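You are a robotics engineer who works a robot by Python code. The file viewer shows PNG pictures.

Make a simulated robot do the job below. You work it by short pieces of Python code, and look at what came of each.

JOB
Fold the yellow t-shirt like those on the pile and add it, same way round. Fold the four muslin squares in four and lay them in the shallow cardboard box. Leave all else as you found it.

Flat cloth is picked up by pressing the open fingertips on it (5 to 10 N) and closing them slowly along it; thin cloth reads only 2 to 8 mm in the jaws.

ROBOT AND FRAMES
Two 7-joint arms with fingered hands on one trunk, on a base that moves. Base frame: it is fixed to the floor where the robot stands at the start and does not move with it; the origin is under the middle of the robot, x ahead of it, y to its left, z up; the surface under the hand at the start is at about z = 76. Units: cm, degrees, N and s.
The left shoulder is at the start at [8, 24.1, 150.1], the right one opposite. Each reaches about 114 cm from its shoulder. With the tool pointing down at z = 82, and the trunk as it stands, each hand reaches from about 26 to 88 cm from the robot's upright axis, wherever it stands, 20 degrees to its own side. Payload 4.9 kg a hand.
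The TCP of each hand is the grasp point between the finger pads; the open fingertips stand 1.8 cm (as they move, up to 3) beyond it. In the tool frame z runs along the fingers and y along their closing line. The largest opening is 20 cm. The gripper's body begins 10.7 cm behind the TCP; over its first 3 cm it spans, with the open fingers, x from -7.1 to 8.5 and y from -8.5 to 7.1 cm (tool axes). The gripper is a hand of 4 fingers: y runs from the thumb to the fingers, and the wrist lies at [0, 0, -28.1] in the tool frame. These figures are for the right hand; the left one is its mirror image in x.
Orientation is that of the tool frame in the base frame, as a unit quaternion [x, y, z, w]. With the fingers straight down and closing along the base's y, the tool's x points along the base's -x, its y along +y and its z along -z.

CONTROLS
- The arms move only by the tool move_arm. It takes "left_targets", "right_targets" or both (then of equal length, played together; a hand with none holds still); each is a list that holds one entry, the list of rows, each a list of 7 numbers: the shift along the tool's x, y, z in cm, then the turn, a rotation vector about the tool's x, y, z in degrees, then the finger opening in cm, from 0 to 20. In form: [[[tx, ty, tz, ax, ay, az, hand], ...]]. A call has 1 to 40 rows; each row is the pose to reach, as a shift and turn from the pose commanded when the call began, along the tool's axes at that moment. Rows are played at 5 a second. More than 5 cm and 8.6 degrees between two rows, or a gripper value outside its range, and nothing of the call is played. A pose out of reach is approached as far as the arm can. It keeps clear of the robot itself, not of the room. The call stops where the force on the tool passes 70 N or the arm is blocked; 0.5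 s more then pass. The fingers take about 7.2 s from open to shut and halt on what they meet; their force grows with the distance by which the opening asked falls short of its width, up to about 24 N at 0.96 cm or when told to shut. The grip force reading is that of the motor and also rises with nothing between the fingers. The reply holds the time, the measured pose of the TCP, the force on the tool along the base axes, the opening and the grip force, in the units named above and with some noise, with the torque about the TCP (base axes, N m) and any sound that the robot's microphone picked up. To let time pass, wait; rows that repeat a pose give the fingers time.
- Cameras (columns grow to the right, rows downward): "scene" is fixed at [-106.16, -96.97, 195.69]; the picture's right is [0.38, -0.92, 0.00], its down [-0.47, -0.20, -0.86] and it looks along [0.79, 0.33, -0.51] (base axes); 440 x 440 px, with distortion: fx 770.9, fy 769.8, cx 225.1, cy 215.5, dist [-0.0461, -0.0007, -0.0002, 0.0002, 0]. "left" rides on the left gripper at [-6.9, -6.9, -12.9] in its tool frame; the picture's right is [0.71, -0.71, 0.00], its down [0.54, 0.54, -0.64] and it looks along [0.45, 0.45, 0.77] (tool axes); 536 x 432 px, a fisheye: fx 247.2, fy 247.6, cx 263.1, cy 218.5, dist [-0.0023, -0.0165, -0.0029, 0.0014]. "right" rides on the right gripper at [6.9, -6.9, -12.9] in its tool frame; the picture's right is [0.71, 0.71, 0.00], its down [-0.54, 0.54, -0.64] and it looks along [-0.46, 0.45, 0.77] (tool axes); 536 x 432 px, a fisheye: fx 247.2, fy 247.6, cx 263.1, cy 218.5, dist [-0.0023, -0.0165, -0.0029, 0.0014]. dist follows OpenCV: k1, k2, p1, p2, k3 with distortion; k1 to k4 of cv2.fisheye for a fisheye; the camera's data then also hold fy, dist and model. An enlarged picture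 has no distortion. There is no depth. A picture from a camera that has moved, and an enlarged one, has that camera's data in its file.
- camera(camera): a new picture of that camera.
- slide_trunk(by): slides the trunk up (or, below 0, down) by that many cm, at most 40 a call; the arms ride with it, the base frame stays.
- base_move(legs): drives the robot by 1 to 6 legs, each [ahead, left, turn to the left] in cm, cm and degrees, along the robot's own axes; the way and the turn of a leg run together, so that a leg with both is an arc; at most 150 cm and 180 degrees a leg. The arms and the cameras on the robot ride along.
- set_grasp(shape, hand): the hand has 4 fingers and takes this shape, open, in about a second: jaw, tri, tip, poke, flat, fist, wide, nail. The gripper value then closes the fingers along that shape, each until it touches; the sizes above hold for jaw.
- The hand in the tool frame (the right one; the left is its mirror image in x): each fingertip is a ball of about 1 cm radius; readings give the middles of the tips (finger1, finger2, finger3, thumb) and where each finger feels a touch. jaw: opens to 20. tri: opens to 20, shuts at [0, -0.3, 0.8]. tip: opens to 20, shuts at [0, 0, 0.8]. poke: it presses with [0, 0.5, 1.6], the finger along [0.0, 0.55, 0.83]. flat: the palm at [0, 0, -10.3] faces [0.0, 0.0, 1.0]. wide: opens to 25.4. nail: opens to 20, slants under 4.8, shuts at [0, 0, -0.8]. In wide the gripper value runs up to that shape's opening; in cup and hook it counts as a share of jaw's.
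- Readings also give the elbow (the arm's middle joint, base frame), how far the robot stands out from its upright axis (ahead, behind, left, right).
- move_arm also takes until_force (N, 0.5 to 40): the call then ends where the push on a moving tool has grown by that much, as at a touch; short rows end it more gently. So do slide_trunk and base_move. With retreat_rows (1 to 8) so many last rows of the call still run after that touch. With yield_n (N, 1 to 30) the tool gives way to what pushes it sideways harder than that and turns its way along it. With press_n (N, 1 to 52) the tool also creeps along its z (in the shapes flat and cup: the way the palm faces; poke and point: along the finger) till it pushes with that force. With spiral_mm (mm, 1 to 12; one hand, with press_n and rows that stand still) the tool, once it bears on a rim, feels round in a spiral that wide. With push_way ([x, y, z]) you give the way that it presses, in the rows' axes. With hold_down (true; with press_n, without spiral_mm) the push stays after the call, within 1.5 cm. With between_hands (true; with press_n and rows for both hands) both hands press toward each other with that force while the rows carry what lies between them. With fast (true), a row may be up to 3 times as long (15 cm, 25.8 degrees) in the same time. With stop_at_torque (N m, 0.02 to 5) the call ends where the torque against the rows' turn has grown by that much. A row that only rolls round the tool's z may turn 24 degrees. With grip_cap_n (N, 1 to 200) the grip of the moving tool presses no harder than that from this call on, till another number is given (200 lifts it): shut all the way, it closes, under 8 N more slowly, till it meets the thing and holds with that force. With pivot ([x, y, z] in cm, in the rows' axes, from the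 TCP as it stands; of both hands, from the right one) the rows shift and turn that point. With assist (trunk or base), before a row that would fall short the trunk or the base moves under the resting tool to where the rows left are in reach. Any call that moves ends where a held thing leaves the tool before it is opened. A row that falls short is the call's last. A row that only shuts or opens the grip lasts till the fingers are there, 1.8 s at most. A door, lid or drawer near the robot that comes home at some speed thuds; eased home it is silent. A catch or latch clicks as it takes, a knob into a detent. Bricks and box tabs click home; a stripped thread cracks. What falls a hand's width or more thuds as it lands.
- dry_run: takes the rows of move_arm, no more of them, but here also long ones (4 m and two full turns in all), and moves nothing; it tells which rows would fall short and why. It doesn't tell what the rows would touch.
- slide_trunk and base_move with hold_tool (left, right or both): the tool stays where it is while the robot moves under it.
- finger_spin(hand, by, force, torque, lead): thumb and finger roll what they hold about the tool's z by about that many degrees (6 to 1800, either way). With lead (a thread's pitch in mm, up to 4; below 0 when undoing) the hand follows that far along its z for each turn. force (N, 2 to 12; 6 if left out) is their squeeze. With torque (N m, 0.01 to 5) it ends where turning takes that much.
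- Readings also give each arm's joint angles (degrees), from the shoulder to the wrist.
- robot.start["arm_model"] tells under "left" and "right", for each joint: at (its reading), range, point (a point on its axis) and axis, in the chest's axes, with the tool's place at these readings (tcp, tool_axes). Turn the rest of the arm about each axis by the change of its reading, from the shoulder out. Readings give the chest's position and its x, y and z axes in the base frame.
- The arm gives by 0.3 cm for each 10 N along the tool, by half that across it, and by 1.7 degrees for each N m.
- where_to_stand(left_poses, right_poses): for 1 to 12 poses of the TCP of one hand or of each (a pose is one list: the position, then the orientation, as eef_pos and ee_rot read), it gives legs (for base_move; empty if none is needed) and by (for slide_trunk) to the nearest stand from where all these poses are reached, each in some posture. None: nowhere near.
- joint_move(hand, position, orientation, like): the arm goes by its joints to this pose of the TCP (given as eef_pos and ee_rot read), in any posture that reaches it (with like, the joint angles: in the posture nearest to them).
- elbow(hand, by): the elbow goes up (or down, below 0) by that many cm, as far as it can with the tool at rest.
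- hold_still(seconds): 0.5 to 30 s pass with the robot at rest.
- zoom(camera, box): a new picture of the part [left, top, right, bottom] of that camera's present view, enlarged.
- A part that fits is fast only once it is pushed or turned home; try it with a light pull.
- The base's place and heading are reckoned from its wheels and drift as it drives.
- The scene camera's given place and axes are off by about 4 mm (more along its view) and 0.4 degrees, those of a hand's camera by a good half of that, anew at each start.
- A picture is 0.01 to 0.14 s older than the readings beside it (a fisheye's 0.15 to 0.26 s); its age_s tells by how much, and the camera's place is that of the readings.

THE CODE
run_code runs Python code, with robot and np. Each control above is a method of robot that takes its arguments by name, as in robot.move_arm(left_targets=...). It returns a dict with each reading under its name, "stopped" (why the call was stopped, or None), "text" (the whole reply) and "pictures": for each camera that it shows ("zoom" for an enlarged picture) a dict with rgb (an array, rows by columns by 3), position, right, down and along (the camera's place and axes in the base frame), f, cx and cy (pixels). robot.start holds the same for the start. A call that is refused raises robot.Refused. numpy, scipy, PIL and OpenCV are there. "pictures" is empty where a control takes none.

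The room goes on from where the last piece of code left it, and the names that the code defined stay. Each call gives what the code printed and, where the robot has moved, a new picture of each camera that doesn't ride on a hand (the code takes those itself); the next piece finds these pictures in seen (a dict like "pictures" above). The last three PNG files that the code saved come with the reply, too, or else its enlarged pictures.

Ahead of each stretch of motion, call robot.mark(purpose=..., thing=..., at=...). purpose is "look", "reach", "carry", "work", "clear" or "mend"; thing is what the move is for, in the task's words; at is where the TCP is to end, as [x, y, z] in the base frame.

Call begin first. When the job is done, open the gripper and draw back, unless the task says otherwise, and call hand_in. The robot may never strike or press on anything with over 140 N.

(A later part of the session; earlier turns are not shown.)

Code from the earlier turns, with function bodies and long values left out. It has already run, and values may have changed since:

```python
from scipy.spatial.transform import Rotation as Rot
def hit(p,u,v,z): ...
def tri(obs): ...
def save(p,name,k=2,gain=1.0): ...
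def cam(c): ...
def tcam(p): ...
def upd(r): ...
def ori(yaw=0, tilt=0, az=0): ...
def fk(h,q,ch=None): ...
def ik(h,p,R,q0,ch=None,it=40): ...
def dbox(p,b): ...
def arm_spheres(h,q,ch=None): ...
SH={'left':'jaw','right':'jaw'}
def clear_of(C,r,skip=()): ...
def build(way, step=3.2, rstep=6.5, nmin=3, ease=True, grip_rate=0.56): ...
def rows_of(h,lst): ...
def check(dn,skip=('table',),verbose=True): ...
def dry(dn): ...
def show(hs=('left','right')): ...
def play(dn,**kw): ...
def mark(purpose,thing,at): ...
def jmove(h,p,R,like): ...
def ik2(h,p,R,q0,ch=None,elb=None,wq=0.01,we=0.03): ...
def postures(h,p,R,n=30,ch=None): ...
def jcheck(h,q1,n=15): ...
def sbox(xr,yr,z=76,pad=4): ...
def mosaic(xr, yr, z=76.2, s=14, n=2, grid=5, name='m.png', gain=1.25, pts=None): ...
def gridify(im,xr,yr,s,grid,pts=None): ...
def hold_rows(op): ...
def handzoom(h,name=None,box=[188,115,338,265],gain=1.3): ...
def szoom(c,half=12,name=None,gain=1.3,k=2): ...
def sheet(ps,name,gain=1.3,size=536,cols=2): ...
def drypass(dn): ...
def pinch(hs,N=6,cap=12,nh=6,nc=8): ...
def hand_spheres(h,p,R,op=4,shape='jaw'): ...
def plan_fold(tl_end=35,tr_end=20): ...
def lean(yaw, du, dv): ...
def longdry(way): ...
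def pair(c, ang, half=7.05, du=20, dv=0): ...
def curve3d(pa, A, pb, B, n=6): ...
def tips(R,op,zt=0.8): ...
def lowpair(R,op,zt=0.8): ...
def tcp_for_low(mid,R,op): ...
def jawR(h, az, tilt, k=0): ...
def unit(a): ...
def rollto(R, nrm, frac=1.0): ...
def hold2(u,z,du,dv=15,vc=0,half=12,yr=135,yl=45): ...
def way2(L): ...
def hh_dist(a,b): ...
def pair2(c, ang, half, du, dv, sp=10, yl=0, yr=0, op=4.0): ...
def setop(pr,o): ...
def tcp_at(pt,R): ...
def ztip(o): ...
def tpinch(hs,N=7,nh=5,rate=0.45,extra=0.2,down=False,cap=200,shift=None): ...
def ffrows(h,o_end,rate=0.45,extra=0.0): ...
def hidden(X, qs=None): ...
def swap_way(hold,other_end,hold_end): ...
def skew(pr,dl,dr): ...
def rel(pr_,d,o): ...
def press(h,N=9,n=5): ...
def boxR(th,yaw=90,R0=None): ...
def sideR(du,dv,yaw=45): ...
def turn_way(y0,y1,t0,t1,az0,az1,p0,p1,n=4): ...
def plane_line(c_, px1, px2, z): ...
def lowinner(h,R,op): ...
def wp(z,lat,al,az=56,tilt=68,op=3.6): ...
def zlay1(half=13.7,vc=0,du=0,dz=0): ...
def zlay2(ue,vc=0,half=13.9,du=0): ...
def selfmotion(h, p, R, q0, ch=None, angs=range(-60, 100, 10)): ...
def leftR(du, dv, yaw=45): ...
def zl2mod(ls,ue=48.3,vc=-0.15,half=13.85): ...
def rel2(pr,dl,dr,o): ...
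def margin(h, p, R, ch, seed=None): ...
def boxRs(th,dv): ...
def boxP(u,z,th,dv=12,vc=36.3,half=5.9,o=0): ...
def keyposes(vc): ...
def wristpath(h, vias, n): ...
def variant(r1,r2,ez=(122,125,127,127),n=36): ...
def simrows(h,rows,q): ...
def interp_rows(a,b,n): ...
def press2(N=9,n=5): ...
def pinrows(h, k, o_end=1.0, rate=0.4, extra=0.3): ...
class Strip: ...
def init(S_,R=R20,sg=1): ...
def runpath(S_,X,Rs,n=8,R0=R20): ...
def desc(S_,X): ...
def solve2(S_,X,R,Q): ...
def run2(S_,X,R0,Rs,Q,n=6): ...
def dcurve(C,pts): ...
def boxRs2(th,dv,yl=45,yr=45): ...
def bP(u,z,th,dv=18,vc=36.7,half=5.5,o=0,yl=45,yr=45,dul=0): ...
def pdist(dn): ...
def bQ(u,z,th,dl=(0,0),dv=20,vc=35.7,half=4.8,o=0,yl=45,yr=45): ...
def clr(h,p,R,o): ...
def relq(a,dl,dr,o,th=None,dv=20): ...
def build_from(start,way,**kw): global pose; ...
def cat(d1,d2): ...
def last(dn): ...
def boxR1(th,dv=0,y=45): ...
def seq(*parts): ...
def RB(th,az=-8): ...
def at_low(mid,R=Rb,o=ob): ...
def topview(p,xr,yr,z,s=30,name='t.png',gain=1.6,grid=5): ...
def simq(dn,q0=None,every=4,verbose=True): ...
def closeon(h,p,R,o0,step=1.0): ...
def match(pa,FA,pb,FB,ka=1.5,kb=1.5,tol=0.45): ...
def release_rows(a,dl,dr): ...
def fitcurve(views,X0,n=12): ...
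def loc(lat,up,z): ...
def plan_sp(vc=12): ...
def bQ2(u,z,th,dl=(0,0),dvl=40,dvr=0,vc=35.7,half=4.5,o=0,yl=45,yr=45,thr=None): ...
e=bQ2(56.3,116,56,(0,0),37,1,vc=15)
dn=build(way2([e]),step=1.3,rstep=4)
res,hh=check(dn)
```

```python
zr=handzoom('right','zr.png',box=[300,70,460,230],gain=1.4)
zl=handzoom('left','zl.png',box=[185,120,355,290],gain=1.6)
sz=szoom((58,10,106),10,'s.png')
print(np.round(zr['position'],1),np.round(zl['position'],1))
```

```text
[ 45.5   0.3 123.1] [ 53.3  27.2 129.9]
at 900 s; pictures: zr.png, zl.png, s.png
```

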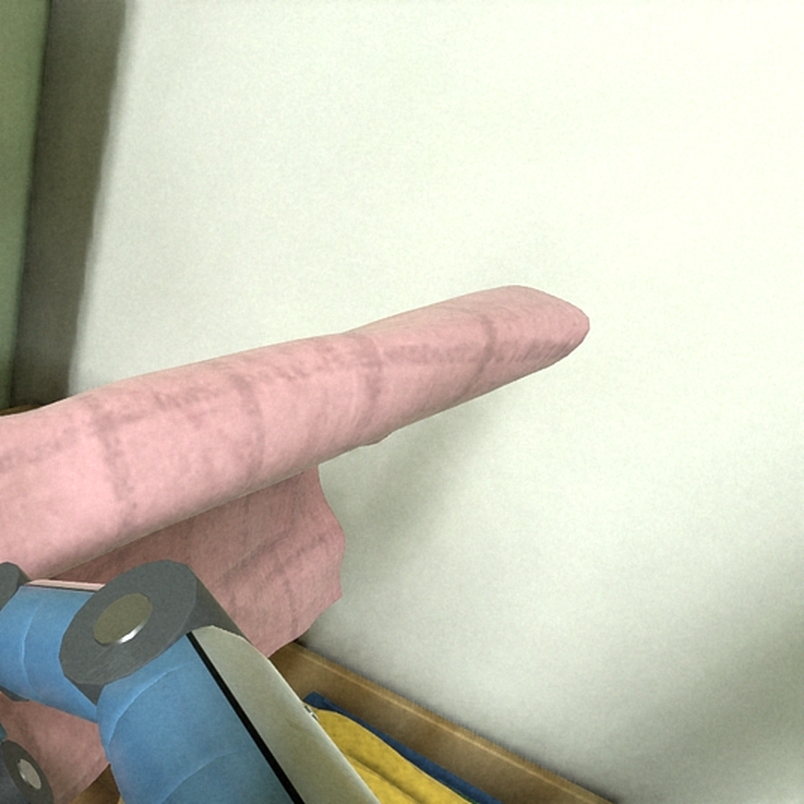

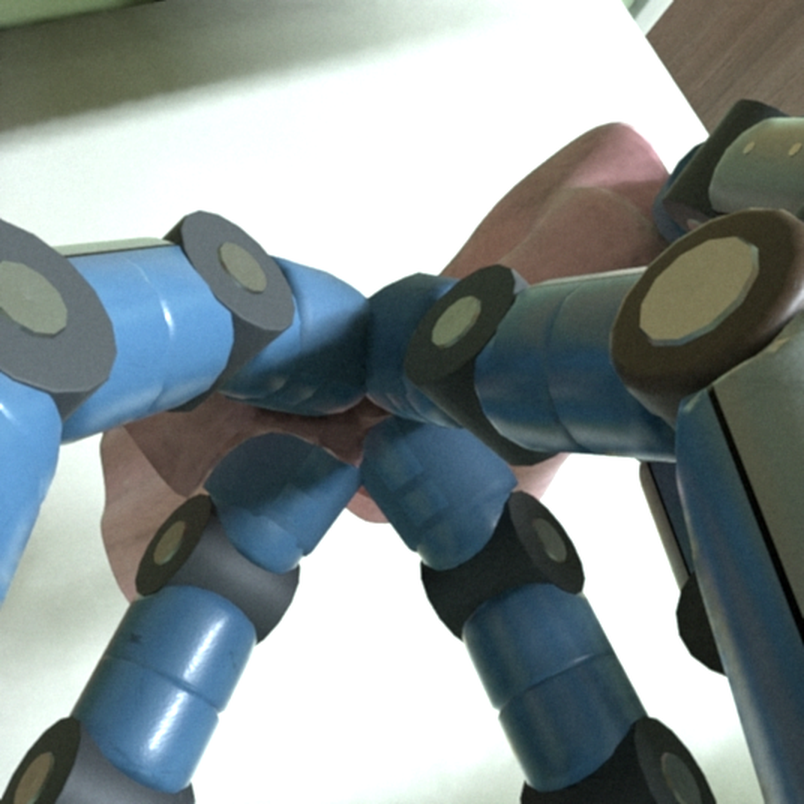

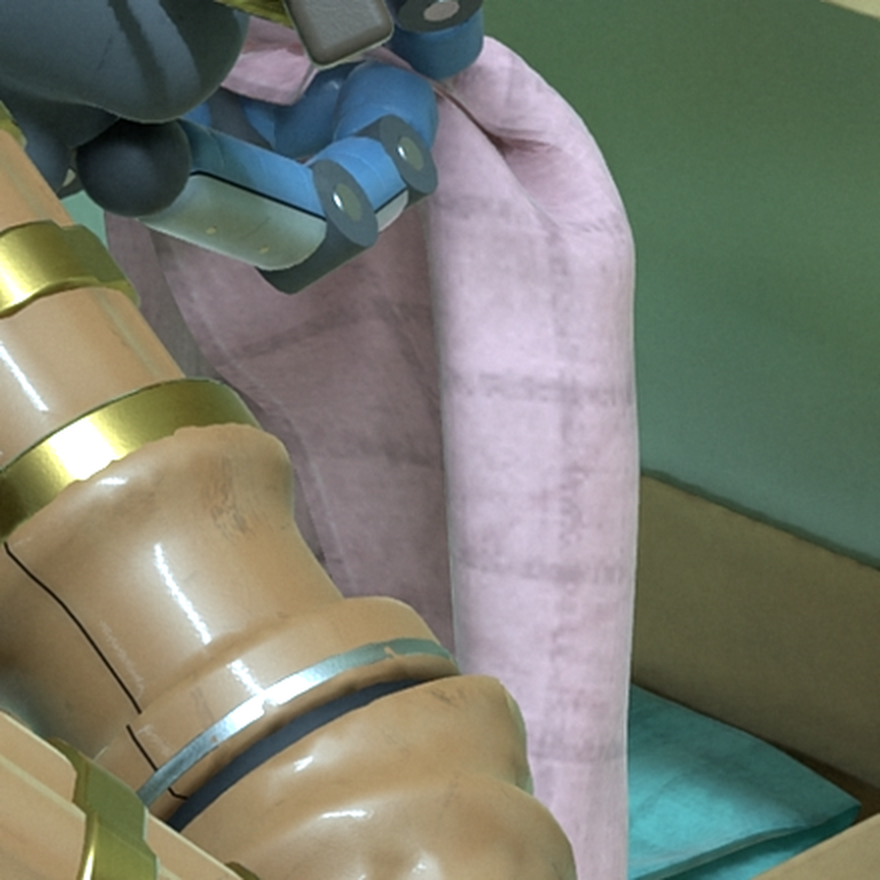

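```python
def layway(dvl,dvr,dl=(-0.4,-0.8),vc=36.2,half=4.5):
    W=[(58.5,116,58,32,0.5),(62,112,62,vc,0.85),(66,107.4,68,vc,1),(71,102,72,vc,1),(77,98.2,73,vc,1),(83,96.8,72,vc,1),(87.5,96.4,71,vc,1)]
    return [bQ2(u,z,th,(dl[0]*f,dl[1]*f),37+(dvl-37)*f,1+(dvr-1)*f,vc=v,half=half) for u,z,th,v,f in W]
for dvl,dvr in [(28,10),(25,13),(22,17)]:
    print('--',dvl,dvr)
    dn=build(way2(layway(dvl,dvr)),step=2.4,rstep=5);print(pdist(dn));check(dn);simq(dn,every=8)
```

```text
-- 28 10
[8.9 8.8 8.8 8.7 8.7 8.7 8.6 8.6 8.6 8.6 8.6 8.7 8.7 8.7 8.7 8.7 8.7 8.7
 8.7 8.7 8.7 8.7 8.7 8.7 8.7 8.7]
 check left hand (1.5, 'shelf', 19) arm (1.5, 'chair', 22) ikerr 0 q [  46.   59.  -98.   62.   -2.    7. -152.]
 check right hand (3.3, 'shelf', 14) arm (7.3, 'shelf', 25) ikerr 0 q [ -3.  54. -77.  49. -23. -40. -42.]
 rows 26 hand-hand (1.8, 10)
 sim left margin 14 err 0.0 [[74, 89, -111, 129, 19, -21, -143], [74, 64, -112, 106, -1, -12, -153], [51, 58, -99, 68, -3, 5, -153], [46, 59, -98, 62, -2, 7, -152]]
 sim right margin 13 err 0.0 [[15, 47, -77, 119, -4, -100, -69], [15, 44, -85, 95, -22, -68, -57], [1, 52, -78, 56, -24, -44, -43], [-3, 54, -77, 49, -23, -40, -42]]
-- 25 13
[8.9 8.8 8.8 8.7 8.7 8.7 8.6 8.6 8.6 8.6 8.6 8.7 8.7 8.7 8.7 8.7 8.7 8.7
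 8.7 8.7 8.7 8.7 8.7 8.7 8.7 8.7]
 check left hand (1.5, 'shelf', 20) arm (2.5, 'chair', 24) ikerr 0 q [  47.   58.  -96.   65.   -5.    2. -150.]
 check right hand (3.2, 'shelf', 14) arm (7.2, 'shelf', 25) ikerr 0 q [ -1.  54. -76.  51. -23. -37. -43.]
 rows 26 hand-hand (1.8, 25)
 sim left margin 14 err 0.0 [[74, 89, -111, 130, 19, -24, -143], [74, 63, -111, 107, -4, -16, -152], [51, 57, -98, 71, -6, 0, -151], [47, 58, -96, 65, -5, 2, -150]]
 sim right margin 13 err 0.0 [[16, 47, -77, 120, -4, -98, -70], [17, 43, -85, 96, -21, -64, -59], [2, 51, -78, 58, -24, -40, -44], [-1, 54, -76, 51, -23, -37, -43]]
-- 22 17
[8.9 8.8 8.8 8.7 8.7 8.7 8.6 8.6 8.6 8.6 8.6 8.6 8.6 8.6 8.6 8.6 8.6 8.6
 8.6 8.6 8.6 8.6 8.6 8.6 8.6 8.6]
 check left hand (1.4, 'shelf', 20) arm (3.4, 'chair', 24) ikerr 0 q [  47.   57.  -96.   67.   -9.   -2. -147.]
 check right hand (3.0, 'shelf', 14) arm (7.0, 'shelf', 25) ikerr 0 q [  1.  53. -75.  52. -24. -31. -45.]
 rows 26 hand-hand (1.8, 10)
 sim left margin 14 err 0.0 [[74, 88, -111, 131, 18, -27, -143], [74, 62, -112, 109, -7, -21, -150], [52, 56, -97, 73, -10, -5, -148], [47, 57, -96, 67, -9, -2, -147]]
 sim right margin 13 err 0.0 [[18, 46, -77, 121, -3, -96, -70], [20, 42, -85, 97, -20, -59, -61], [4, 50, -76, 59, -25, -35, -47], [1, 53, -75, 52, -24, -31, -45]]
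at 900 s; pictures: none, as the robot has not moved
```

```python
dn=build(way2(layway(24,14,dl=(-0.4,-1.2),half=4.45)),step=2.4,rstep=5);print(pdist(dn));res,hh=check(dn)
if hh[0]>=1 and drypass(dn):
    mark('carry','pink muslin square into the cardboard box',dn['right'][-1][0])
    r=play(dn);upd(robot.hold_still(seconds=0.5));show()
    pl=cam('left');pr=cam('right');save(pl,'l.png',2,1.5);save(pr,'r.png',2,1.5);sz=szoom((82,36,85),20,'s.png')
```

```text
[8.8 8.8 8.7 8.7 8.6 8.6 8.5 8.5 8.5 8.6 8.6 8.6 8.6 8.6 8.6 8.6 8.6 8.6
 8.6 8.6 8.6 8.6 8.6 8.6 8.6 8.6]
 check left hand (1.9, 'shelf', 19) arm (2.7, 'chair', 24) ikerr 0 q [  47.   57.  -96.   65.   -7.    1. -149.]
 check right hand (3.1, 'shelf', 14) arm (7.1, 'shelf', 25) ikerr 0 q [ -0.  53. -76.  51. -23. -35. -43.]
 rows 26 hand-hand (1.7, 7)
 left: p[87.09 40.45 95.05] z[ 0.87 -0.41 -0.29] y[ 0.04  0.65 -0.76] open 2.1 grip 24.0 F[-3.7  2.9  2. ] elbow[ 25.  64. 118.] q[  48   56  -95   66  -14    1 -143]
 right: p[87.48 31.81 96.33] z[ 0.92  0.24 -0.31] y[-0.39  0.69 -0.61] open 2.22 grip 23.6 F[ 1.8 -2.4 -0.1] elbow[ 34.  -5. 117.] q[  0  53 -76  52 -24 -36 -44]
 t 906.1 stopped None
at 906 s; pictures: scene, l.png, r.png, s.png
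```

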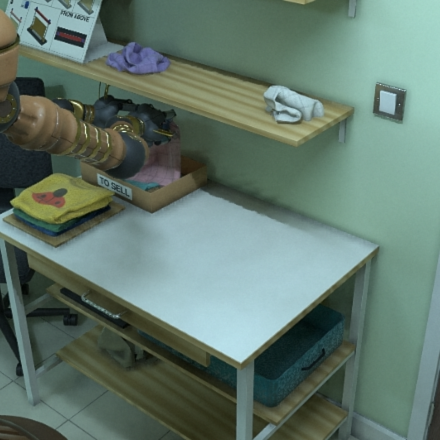

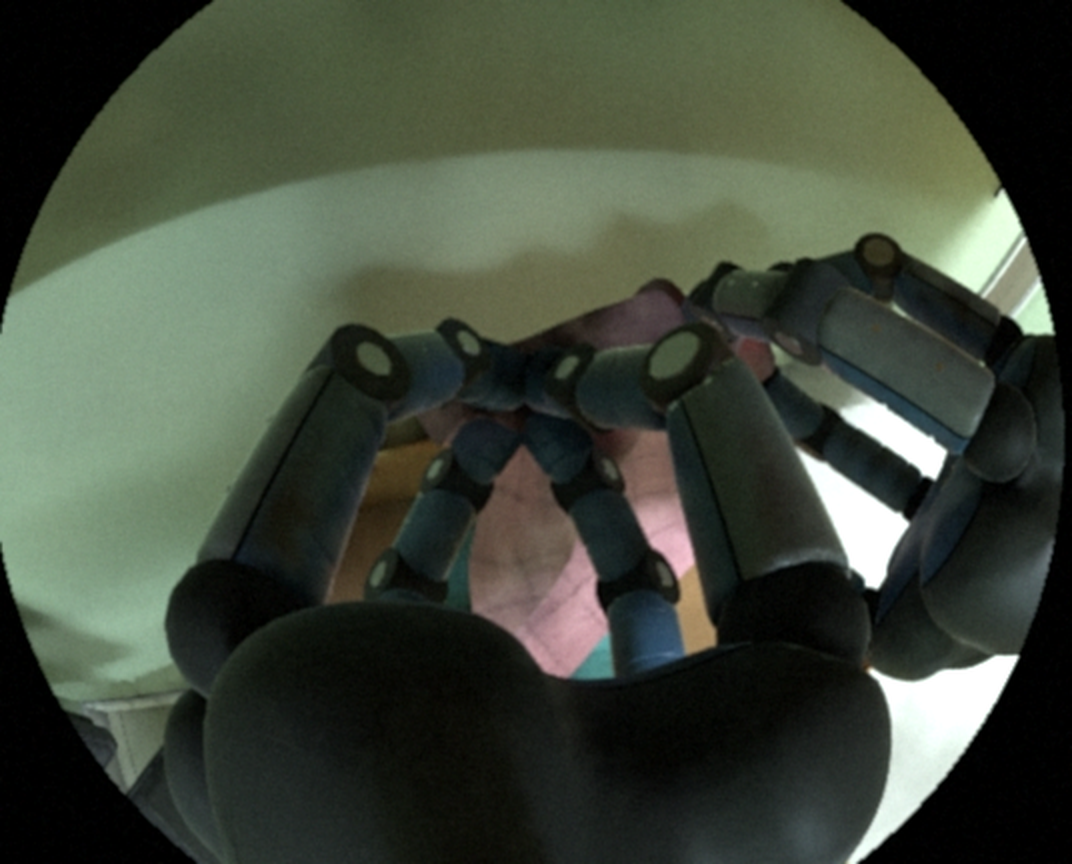

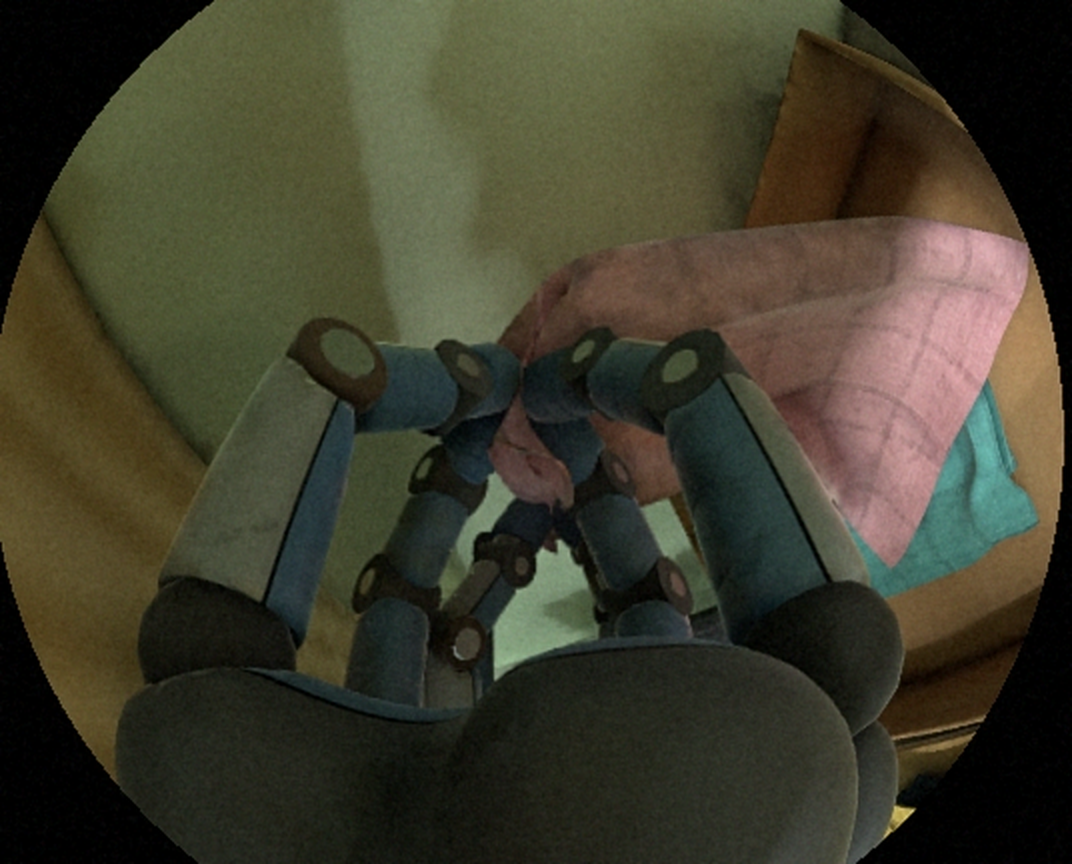

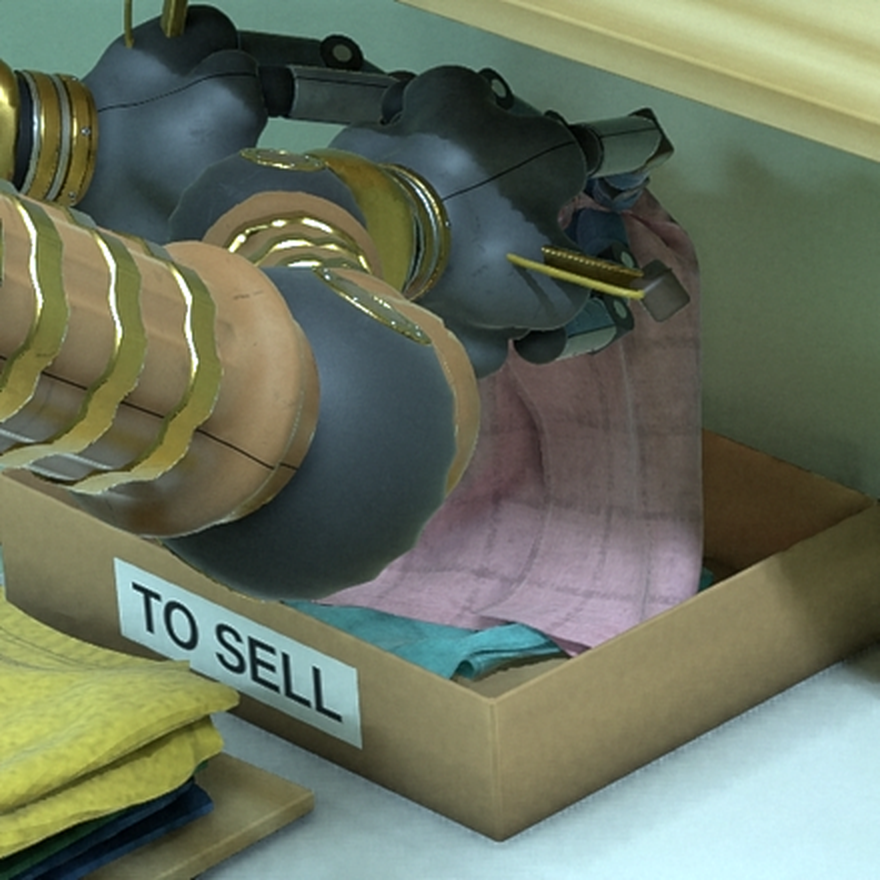

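```python
zl=handzoom('left','zl.png',box=[205,205,355,355],gain=1.8)
zr=handzoom('right','zr.png',box=[370,100,530,300] if False else [350,105,535,290],gain=1.8)
PL=tcam(pl);PR=tcam(pr)
print('crease',tri([(PR,1027/2,243/2),(sz,578/2,652/2)]),hit(PR,1027/2,243/2,77.8),hit(sz,578/2,652/2,77.8))
print('hem',tri([(PR,893/2,567/2),(PL,565/2,680/2)]),hit(PR,893/2,567/2,78),hit(PL,565/2,680/2,78))
print([hit(sz,u/2,v/2,78).round(1).tolist() for u,v in [(330,602),(400,612),(450,627),(520,622)]])
topview(PR,(70,96),(20,52),77.8,s=26,name='t.png',gain=1.9)
```

```text
crease (array([80.93, 24.05, 79.04]), [2.16, 2.16]) [82.76283117 22.74778182 77.8       ] [80.90931161 27.02666901 77.8       ]
hem (array([78.21, 39.19, 79.48]), [0.67, 0.67]) [77.52924346 40.65288717 78.        ] [78.86730288 38.86870144 78.        ]
[[77.0, 38.9, 78.0], [78.4, 35.7, 78.0], [78.7, 32.9, 78.0], [81.1, 30.8, 78.0]]
at 906 s; pictures: zl.png, zr.png, t.png
```

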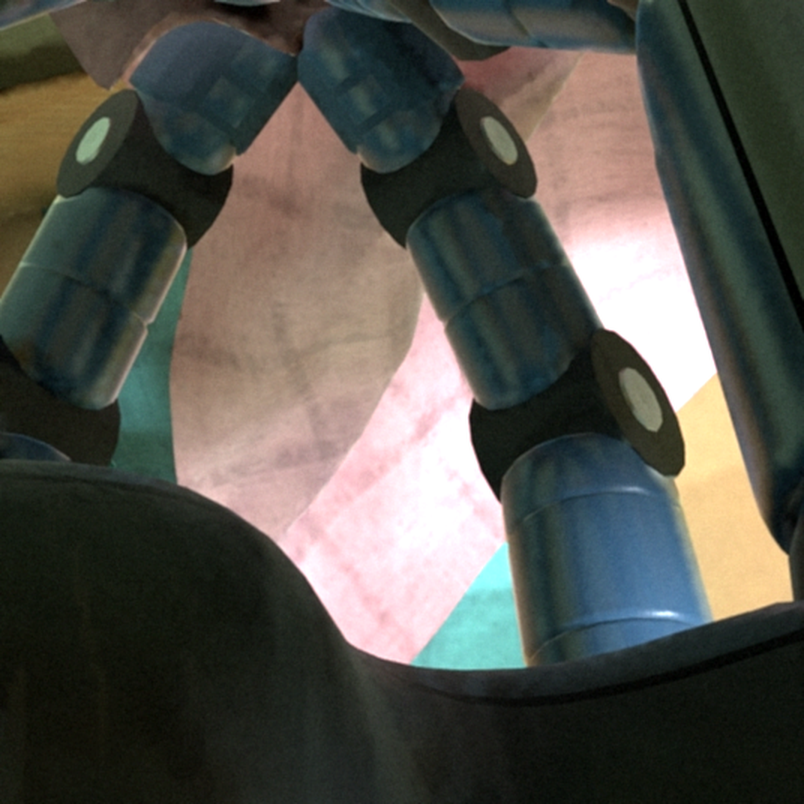

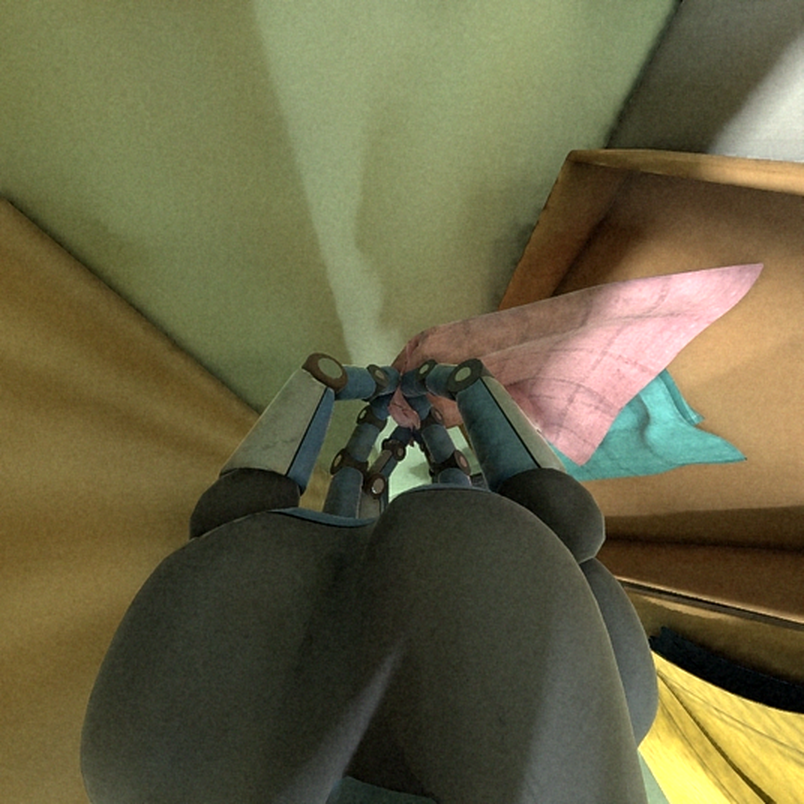

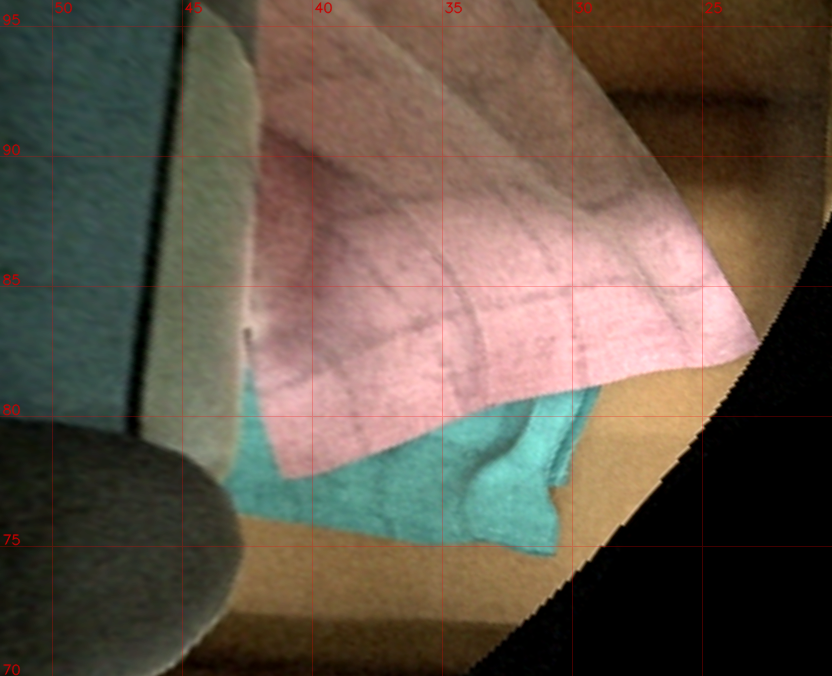

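```python
W=[(83,96.5,72,(0,-0.6)),(77,98.5,73,(0,0.2)),(72.5,101.5,72,(0,0.8)),(70,105,70,(0,1.2))]
L=[bQ2(u,z,th,dl,24,14,vc=37.0,half=4.42) for u,z,th,dl in W]
dn=build(way2(L),step=2.4,rstep=5);print(pdist(dn));res,hh=check(dn)
```

```text
[8.4 8.5 8.5 8.5 8.5 8.5 8.5 8.5 8.5 8.5 8.5]
 check left hand (0.3, 'shelf', 4) arm (2.4, 'chair', 0) ikerr 0 q [  71.   70. -112.  109.   -7.  -19. -142.]
 check right hand (2.4, 'shelf', 10) arm (8.1, 'shelf', 0) ikerr 0 q [ 16.  44. -83.  95. -19. -63. -60.]
 rows 11 hand-hand (1.5, 4)
at 906 s; pictures: none, as the robot has not moved
```

```python
for W in [[(83,95.6,72,(0,-0.4)),(77,96.6,75,(0,0.3)),(72.5,100,74,(0,0.8)),(69.5,104.6,71,(0,1.2))],
          [(83,95.4,73,(0,-0.4)),(77,96.2,77,(0,0.3)),(72,99.8,75,(0,0.8)),(69,104.6,71,(0,1.2))]]:
    L=[bQ2(u,z,th,dl,24,14,vc=37.0,half=4.42) for u,z,th,dl in W]
    dn=build(way2(L),step=2.0,rstep=5);print(pdist(dn));res,hh=check(dn)
    print([clear_of(*hand_spheres('left',*a,SH['left']),('table',))[0] for a in dn['left']])
```

```text
[8.4 8.4 8.5 8.5 8.5 8.5 8.5 8.5 8.5 8.5 8.5 8.5 8.5 8.5]
 check left hand (1.8, 'shelf', 13) arm (2.2, 'chair', 1) ikerr 0 q [  72.   68. -111.  109.   -8.  -19. -143.]
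 check right hand (2.9, 'shelf', 13) arm (8.1, 'shelf', 0) ikerr 0 q [ 16.  43. -83.  95. -21. -63. -60.]
 rows 14 hand-hand (1.5, 4)
[3.2, 3.2, 3.1, 3.0, 2.7, 2.2, 2.2, 2.4, 3.1, 4.1, 4.6, 3.6, 2.4, 1.8]
[8.4 8.4 8.5 8.5 8.5 8.5 8.5 8.5 8.5 8.5 8.5 8.5 8.5 8.5]
 check left hand (2.0, 'shelf', 13) arm (2.2, 'chair', 1) ikerr 0 q [  73.   67. -112.  110.   -8.  -19. -144.]
 check right hand (3.1, 'shelf', 13) arm (8.2, 'shelf', 0) ikerr 0 q [ 17.  42. -83.  96. -22. -63. -61.]
 rows 14 hand-hand (1.5, 4)
[3.2, 3.4, 3.5, 3.5, 3.2, 3.0, 3.1, 3.3, 3.9, 4.8, 5.0, 3.7, 2.5, 2.0]
at 906 s; pictures: none, as the robot has not moved
```

```python
if hh[0]>=1 and drypass(dn):
    mark('mend','pink muslin square, skewed in the box',dn['right'][-1][0])
    r=play(dn);upd(robot.hold_still(seconds=0.6));show()
    pl=cam('left');pr=cam('right');save(pl,'l.png',2,1.5);save(pr,'r.png',2,1.5);sz=szoom((74,36,90),18,'s.png')
```

```text
left: p[ 69.07  41.54 105.86] z[ 0.86 -0.41 -0.3 ] y[ 0.04  0.64 -0.77] open 2.1 grip 24.1 F[-2.2  1.7 -1.1] elbow[ 13.  78. 125.] q[  73   69 -112  110  -10  -18 -140]
 right: p[ 69.01  32.56 104.69] z[ 0.92  0.24 -0.32] y[-0.39  0.69 -0.61] open 2.22 grip 24.0 F[ 2.3 -2.3  1.4] elbow[ 28. -13. 110.] q[ 16  42 -83  96 -22 -64 -60]
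 t 910.2 stopped None
at 910 s; pictures: scene, l.png, r.png, s.png
```

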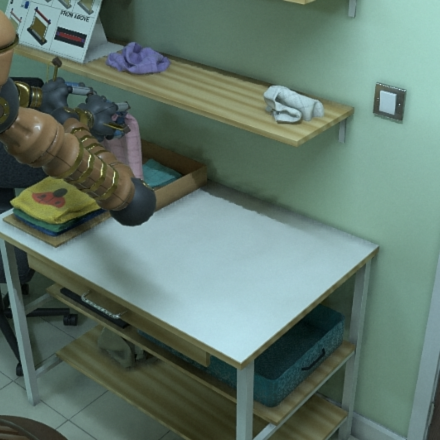

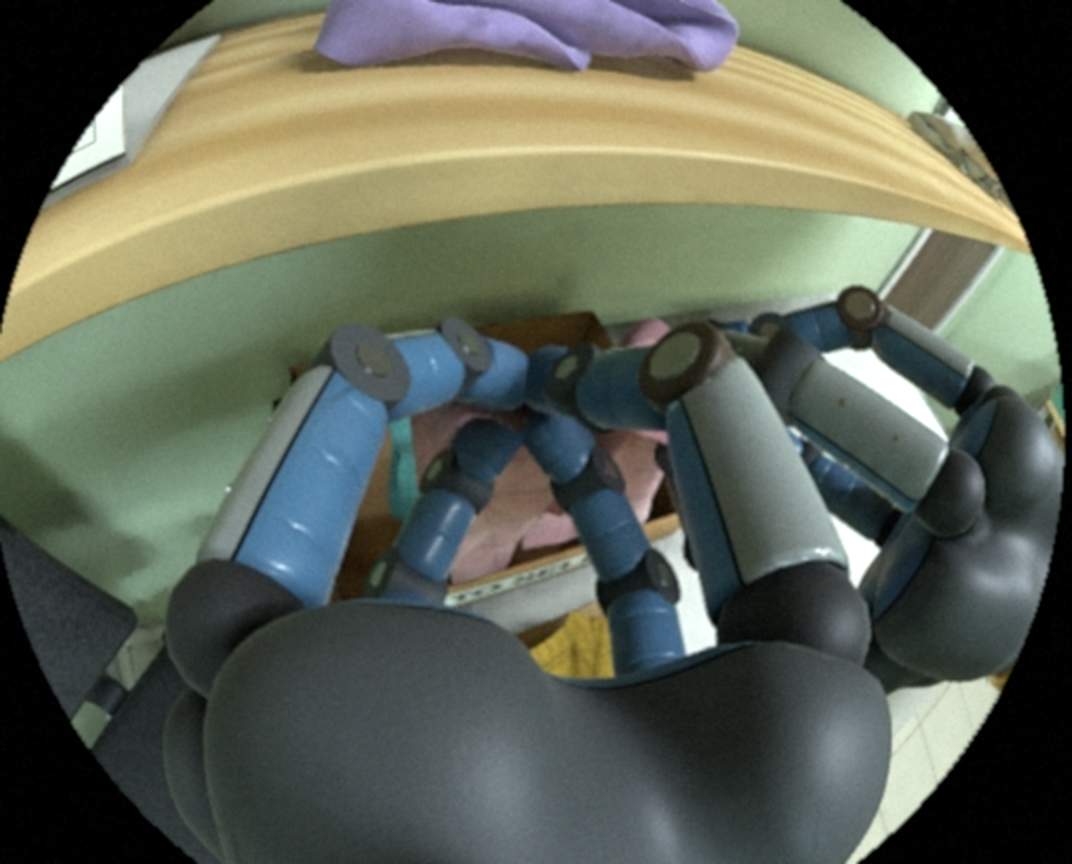

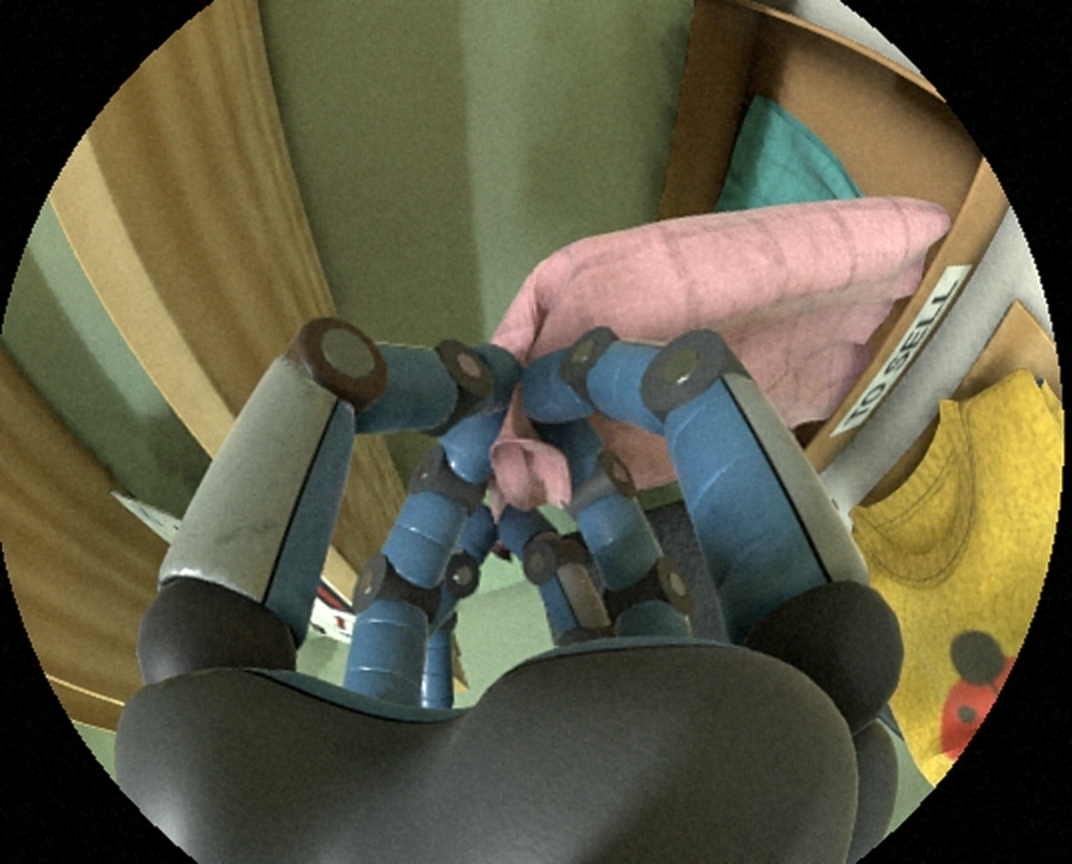

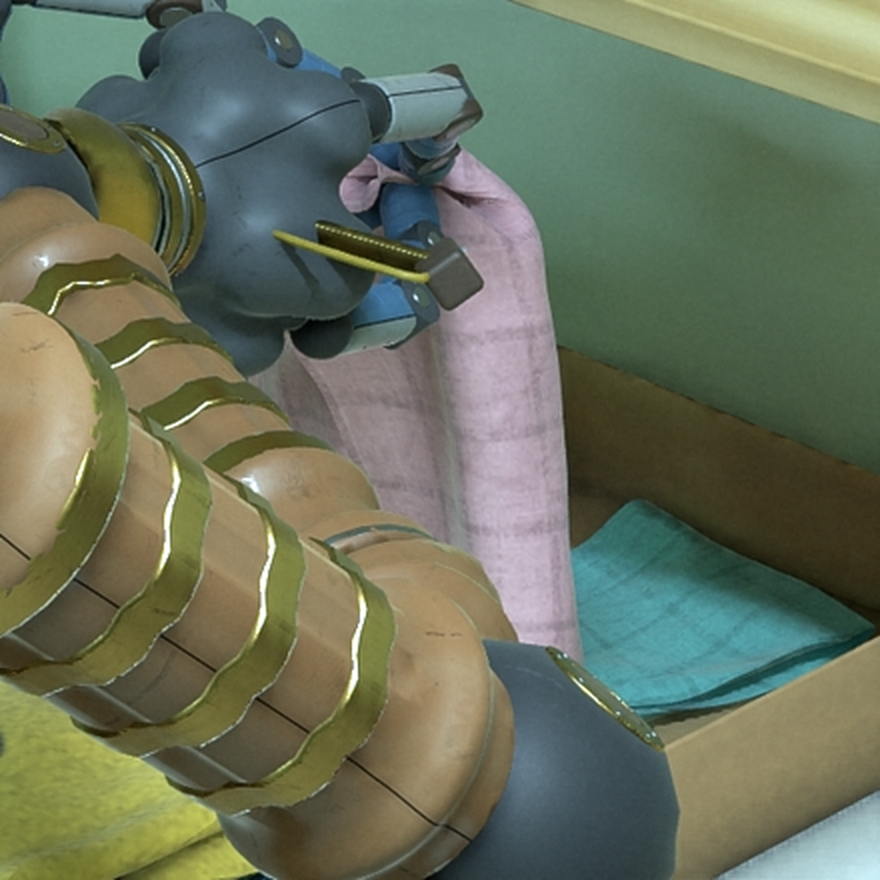

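```python
zr=handzoom('right','zr.png',box=[375,90,485,230],gain=1.6)
zl=handzoom('left','zl.png',box=[200,195,340,315],gain=1.8)
```

```text
at 910 s; pictures: zr.png, zl.png
```

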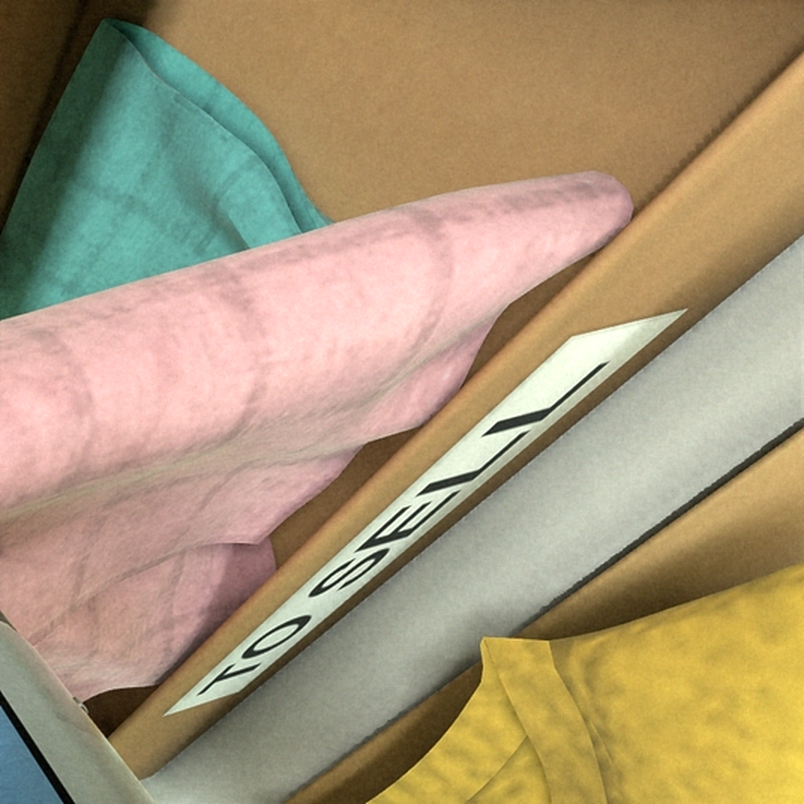

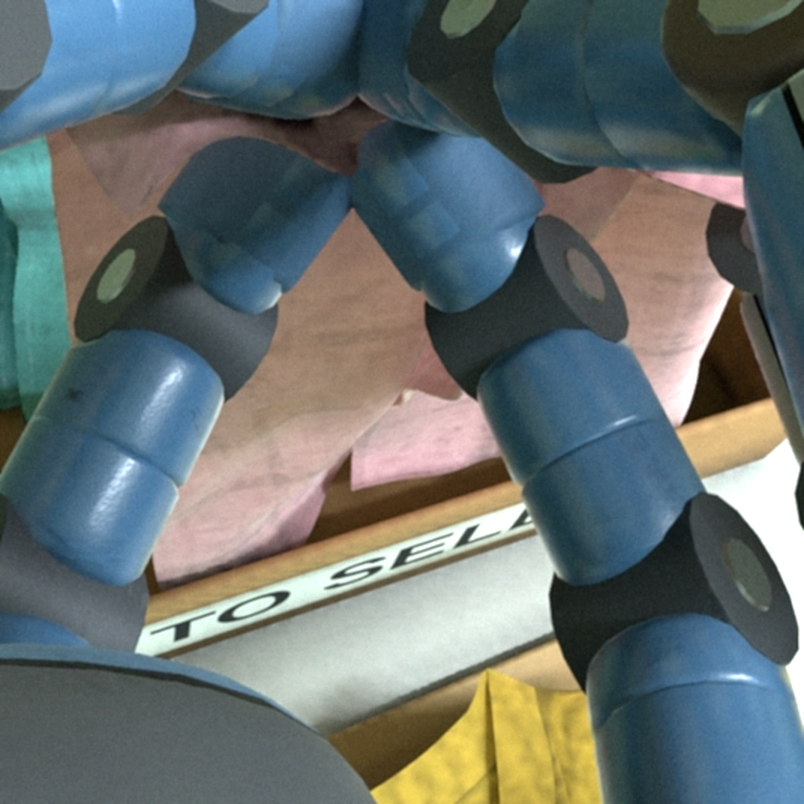

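```python
for z in (78,79.5):
    print(z,'outer corner',hit(zl,352/1.5,488/1.5,z).round(1),'inner',hit(zl,158/1.5,585/1.5,z).round(1),'crease',hit(zr,630/1.5,205/1.5,z).round(1))
def clr(a): return (clear_of(*hand_spheres('left',*a[0],SH['left']),('table',)),clear_of(*hand_spheres('right',*a[1],SH['right']),('table',)),hh_dist(a[0],a[1]))
for (u,z) in [(68.5,104.5),(69.5,101),(71,98),(73,96),(76,94.5),(80,93.5)]:
    for thl,thr in [(70,45),(70,52),(64,50),(70,60)]:
        print(u,z,thl,thr,clr(bQ2(u,z,thl,(0,0.6),26,13,vc=37,half=4.42,thr=thr)))
```

```text
78 outer corner [72.4 36.1 78. ] inner [71.6 42.9 78. ] crease [71.1 27.5 78. ]
79.5 outer corner [72.  36.5 79.5] inner [71.2 43.1 79.5] crease [70.5 27.1 79.5]
68.5 104.5 70 45 ((2.8, 'shelf'), (1.6, 'shelf'), 2.1)
68.5 104.5 70 52 ((2.8, 'shelf'), (2.2, 'shelf'), 1.8)
68.5 104.5 64 50 ((2.6, 'shelf'), (2.0, 'shelf'), 1.7)
68.5 104.5 70 60 ((2.8, 'shelf'), (2.8, 'shelf'), 1.6)
69.5 101 70 45 ((5.8, 'shelf'), (3.6, 'shelf'), 2.1)
69.5 101 70 52 ((5.8, 'shelf'), (4.6, 'shelf'), 1.8)
69.5 101 64 50 ((4.5, 'shelf'), (4.3, 'shelf'), 1.7)
69.5 101 70 60 ((5.8, 'shelf'), (5.4, 'shelf'), 1.6)
71 98 70 45 ((4.5, 'shelf'), (3.9, 'shelf'), 2.1)
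71 98 70 52 ((4.5, 'shelf'), (5.4, 'shelf'), 1.8)
71 98 64 50 ((3.0, 'shelf'), (5.0, 'shelf'), 1.7)
71 98 70 60 ((4.5, 'shelf'), (7.1, 'shelf'), 1.6)
73 96 70 45 ((3.6, 'shelf'), (4.1, 'shelf'), 2.1)
73 96 70 52 ((3.6, 'shelf'), (5.7, 'shelf'), 1.8)
73 96 64 50 ((2.0, 'shelf'), (5.2, 'shelf'), 1.7)
73 96 70 60 ((3.6, 'shelf'), (7.4, 'shelf'), 1.6)
76 94.5 70 45 ((3.2, 'shelf'), (4.0, 'shelf'), 2.1)
76 94.5 70 52 ((3.2, 'shelf'), (5.8, 'shelf'), 1.8)
76 94.5 64 50 ((2.2, 'shelf'), (5.3, 'shelf'), 1.7)
76 94.5 70 60 ((3.2, 'shelf'), (7.4, 'shelf'), 1.6)
80 93.5 70 45 ((4.0, 'shelf'), (2.7, 'shelf'), 2.1)
80 93.5 70 52 ((4.0, 'shelf'), (5.4, 'shelf'), 1.8)
80 93.5 64 50 ((3.2, 'shelf'), (4.7, 'shelf'), 1.7)
80 93.5 70 60 ((4.0, 'shelf'), (7.4, 'shelf'), 1.6)
at 910 s; pictures: none, as the robot has not moved
```

```python
e=bQ2(68.0,104.0,64,(0.8,0.8),29,10,vc=37,half=4.25,thr=40)
dn=build(way2([e]),step=1.5,rstep=5);print(pdist(dn));res,hh=check(dn);simq(dn,every=20)
if hh[0]>=1 and min(res[h][0][0] for h in res)>1 and drypass(dn):
    mark('mend','pink muslin square, layers out of line',dn['right'][-1][0])
    r=play(dn);upd(robot.hold_still(seconds=0.6));show()
    pl=cam('left');pr=cam('right');save(pr,'r.png',2,1.5);sz=szoom((74,36,90),18,'s.png');zl=handzoom('left','zl.png',box=[190,175,350,315],gain=1.8)
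```

```text
[8.6 8.6 8.5 8.5 8.4 8.3 8.3 8.2 8.2]
 check left hand (2.0, 'shelf', 0) arm (10.6, 'chair', 7) ikerr 0 q [  69.   76. -115.  107.   -2.  -12. -137.]
 check right hand (2.0, 'shelf', 8) arm (17.7, 'shelf', 8) ikerr 0 q [  8.  51. -70.  92.  17. -82. -71.]
 rows 9 hand-hand (1.4, 4)
 sim left margin 32 err 0.0 [[69, 76, -115, 107, -2, -12, -137]]
 sim right margin 33 err 0.0 [[8, 51, -70, 92, 17, -82, -71]]
 left: p[ 68.79  41.25 104.84] z[ 0.79 -0.48 -0.39] y[-0.    0.62 -0.78] open 2.1 grip 23.8 F[-3.7  3.2  0.4] elbow[ 16.  79. 131.] q[  70   77 -115  108   -3  -13 -136]
 right: p[ 67.98  32.74 104.04] z[ 0.63  0.17 -0.76] y[-0.62  0.69 -0.36] open 2.22 grip 24.1 F[ 1.8 -1.2  2.3] elbow[ 34.  -9. 116.] q[  7  51 -69  92  16 -83 -71]
 t 913.2 stopped None
at 913 s; pictures: scene, r.png, s.png, zl.png
```

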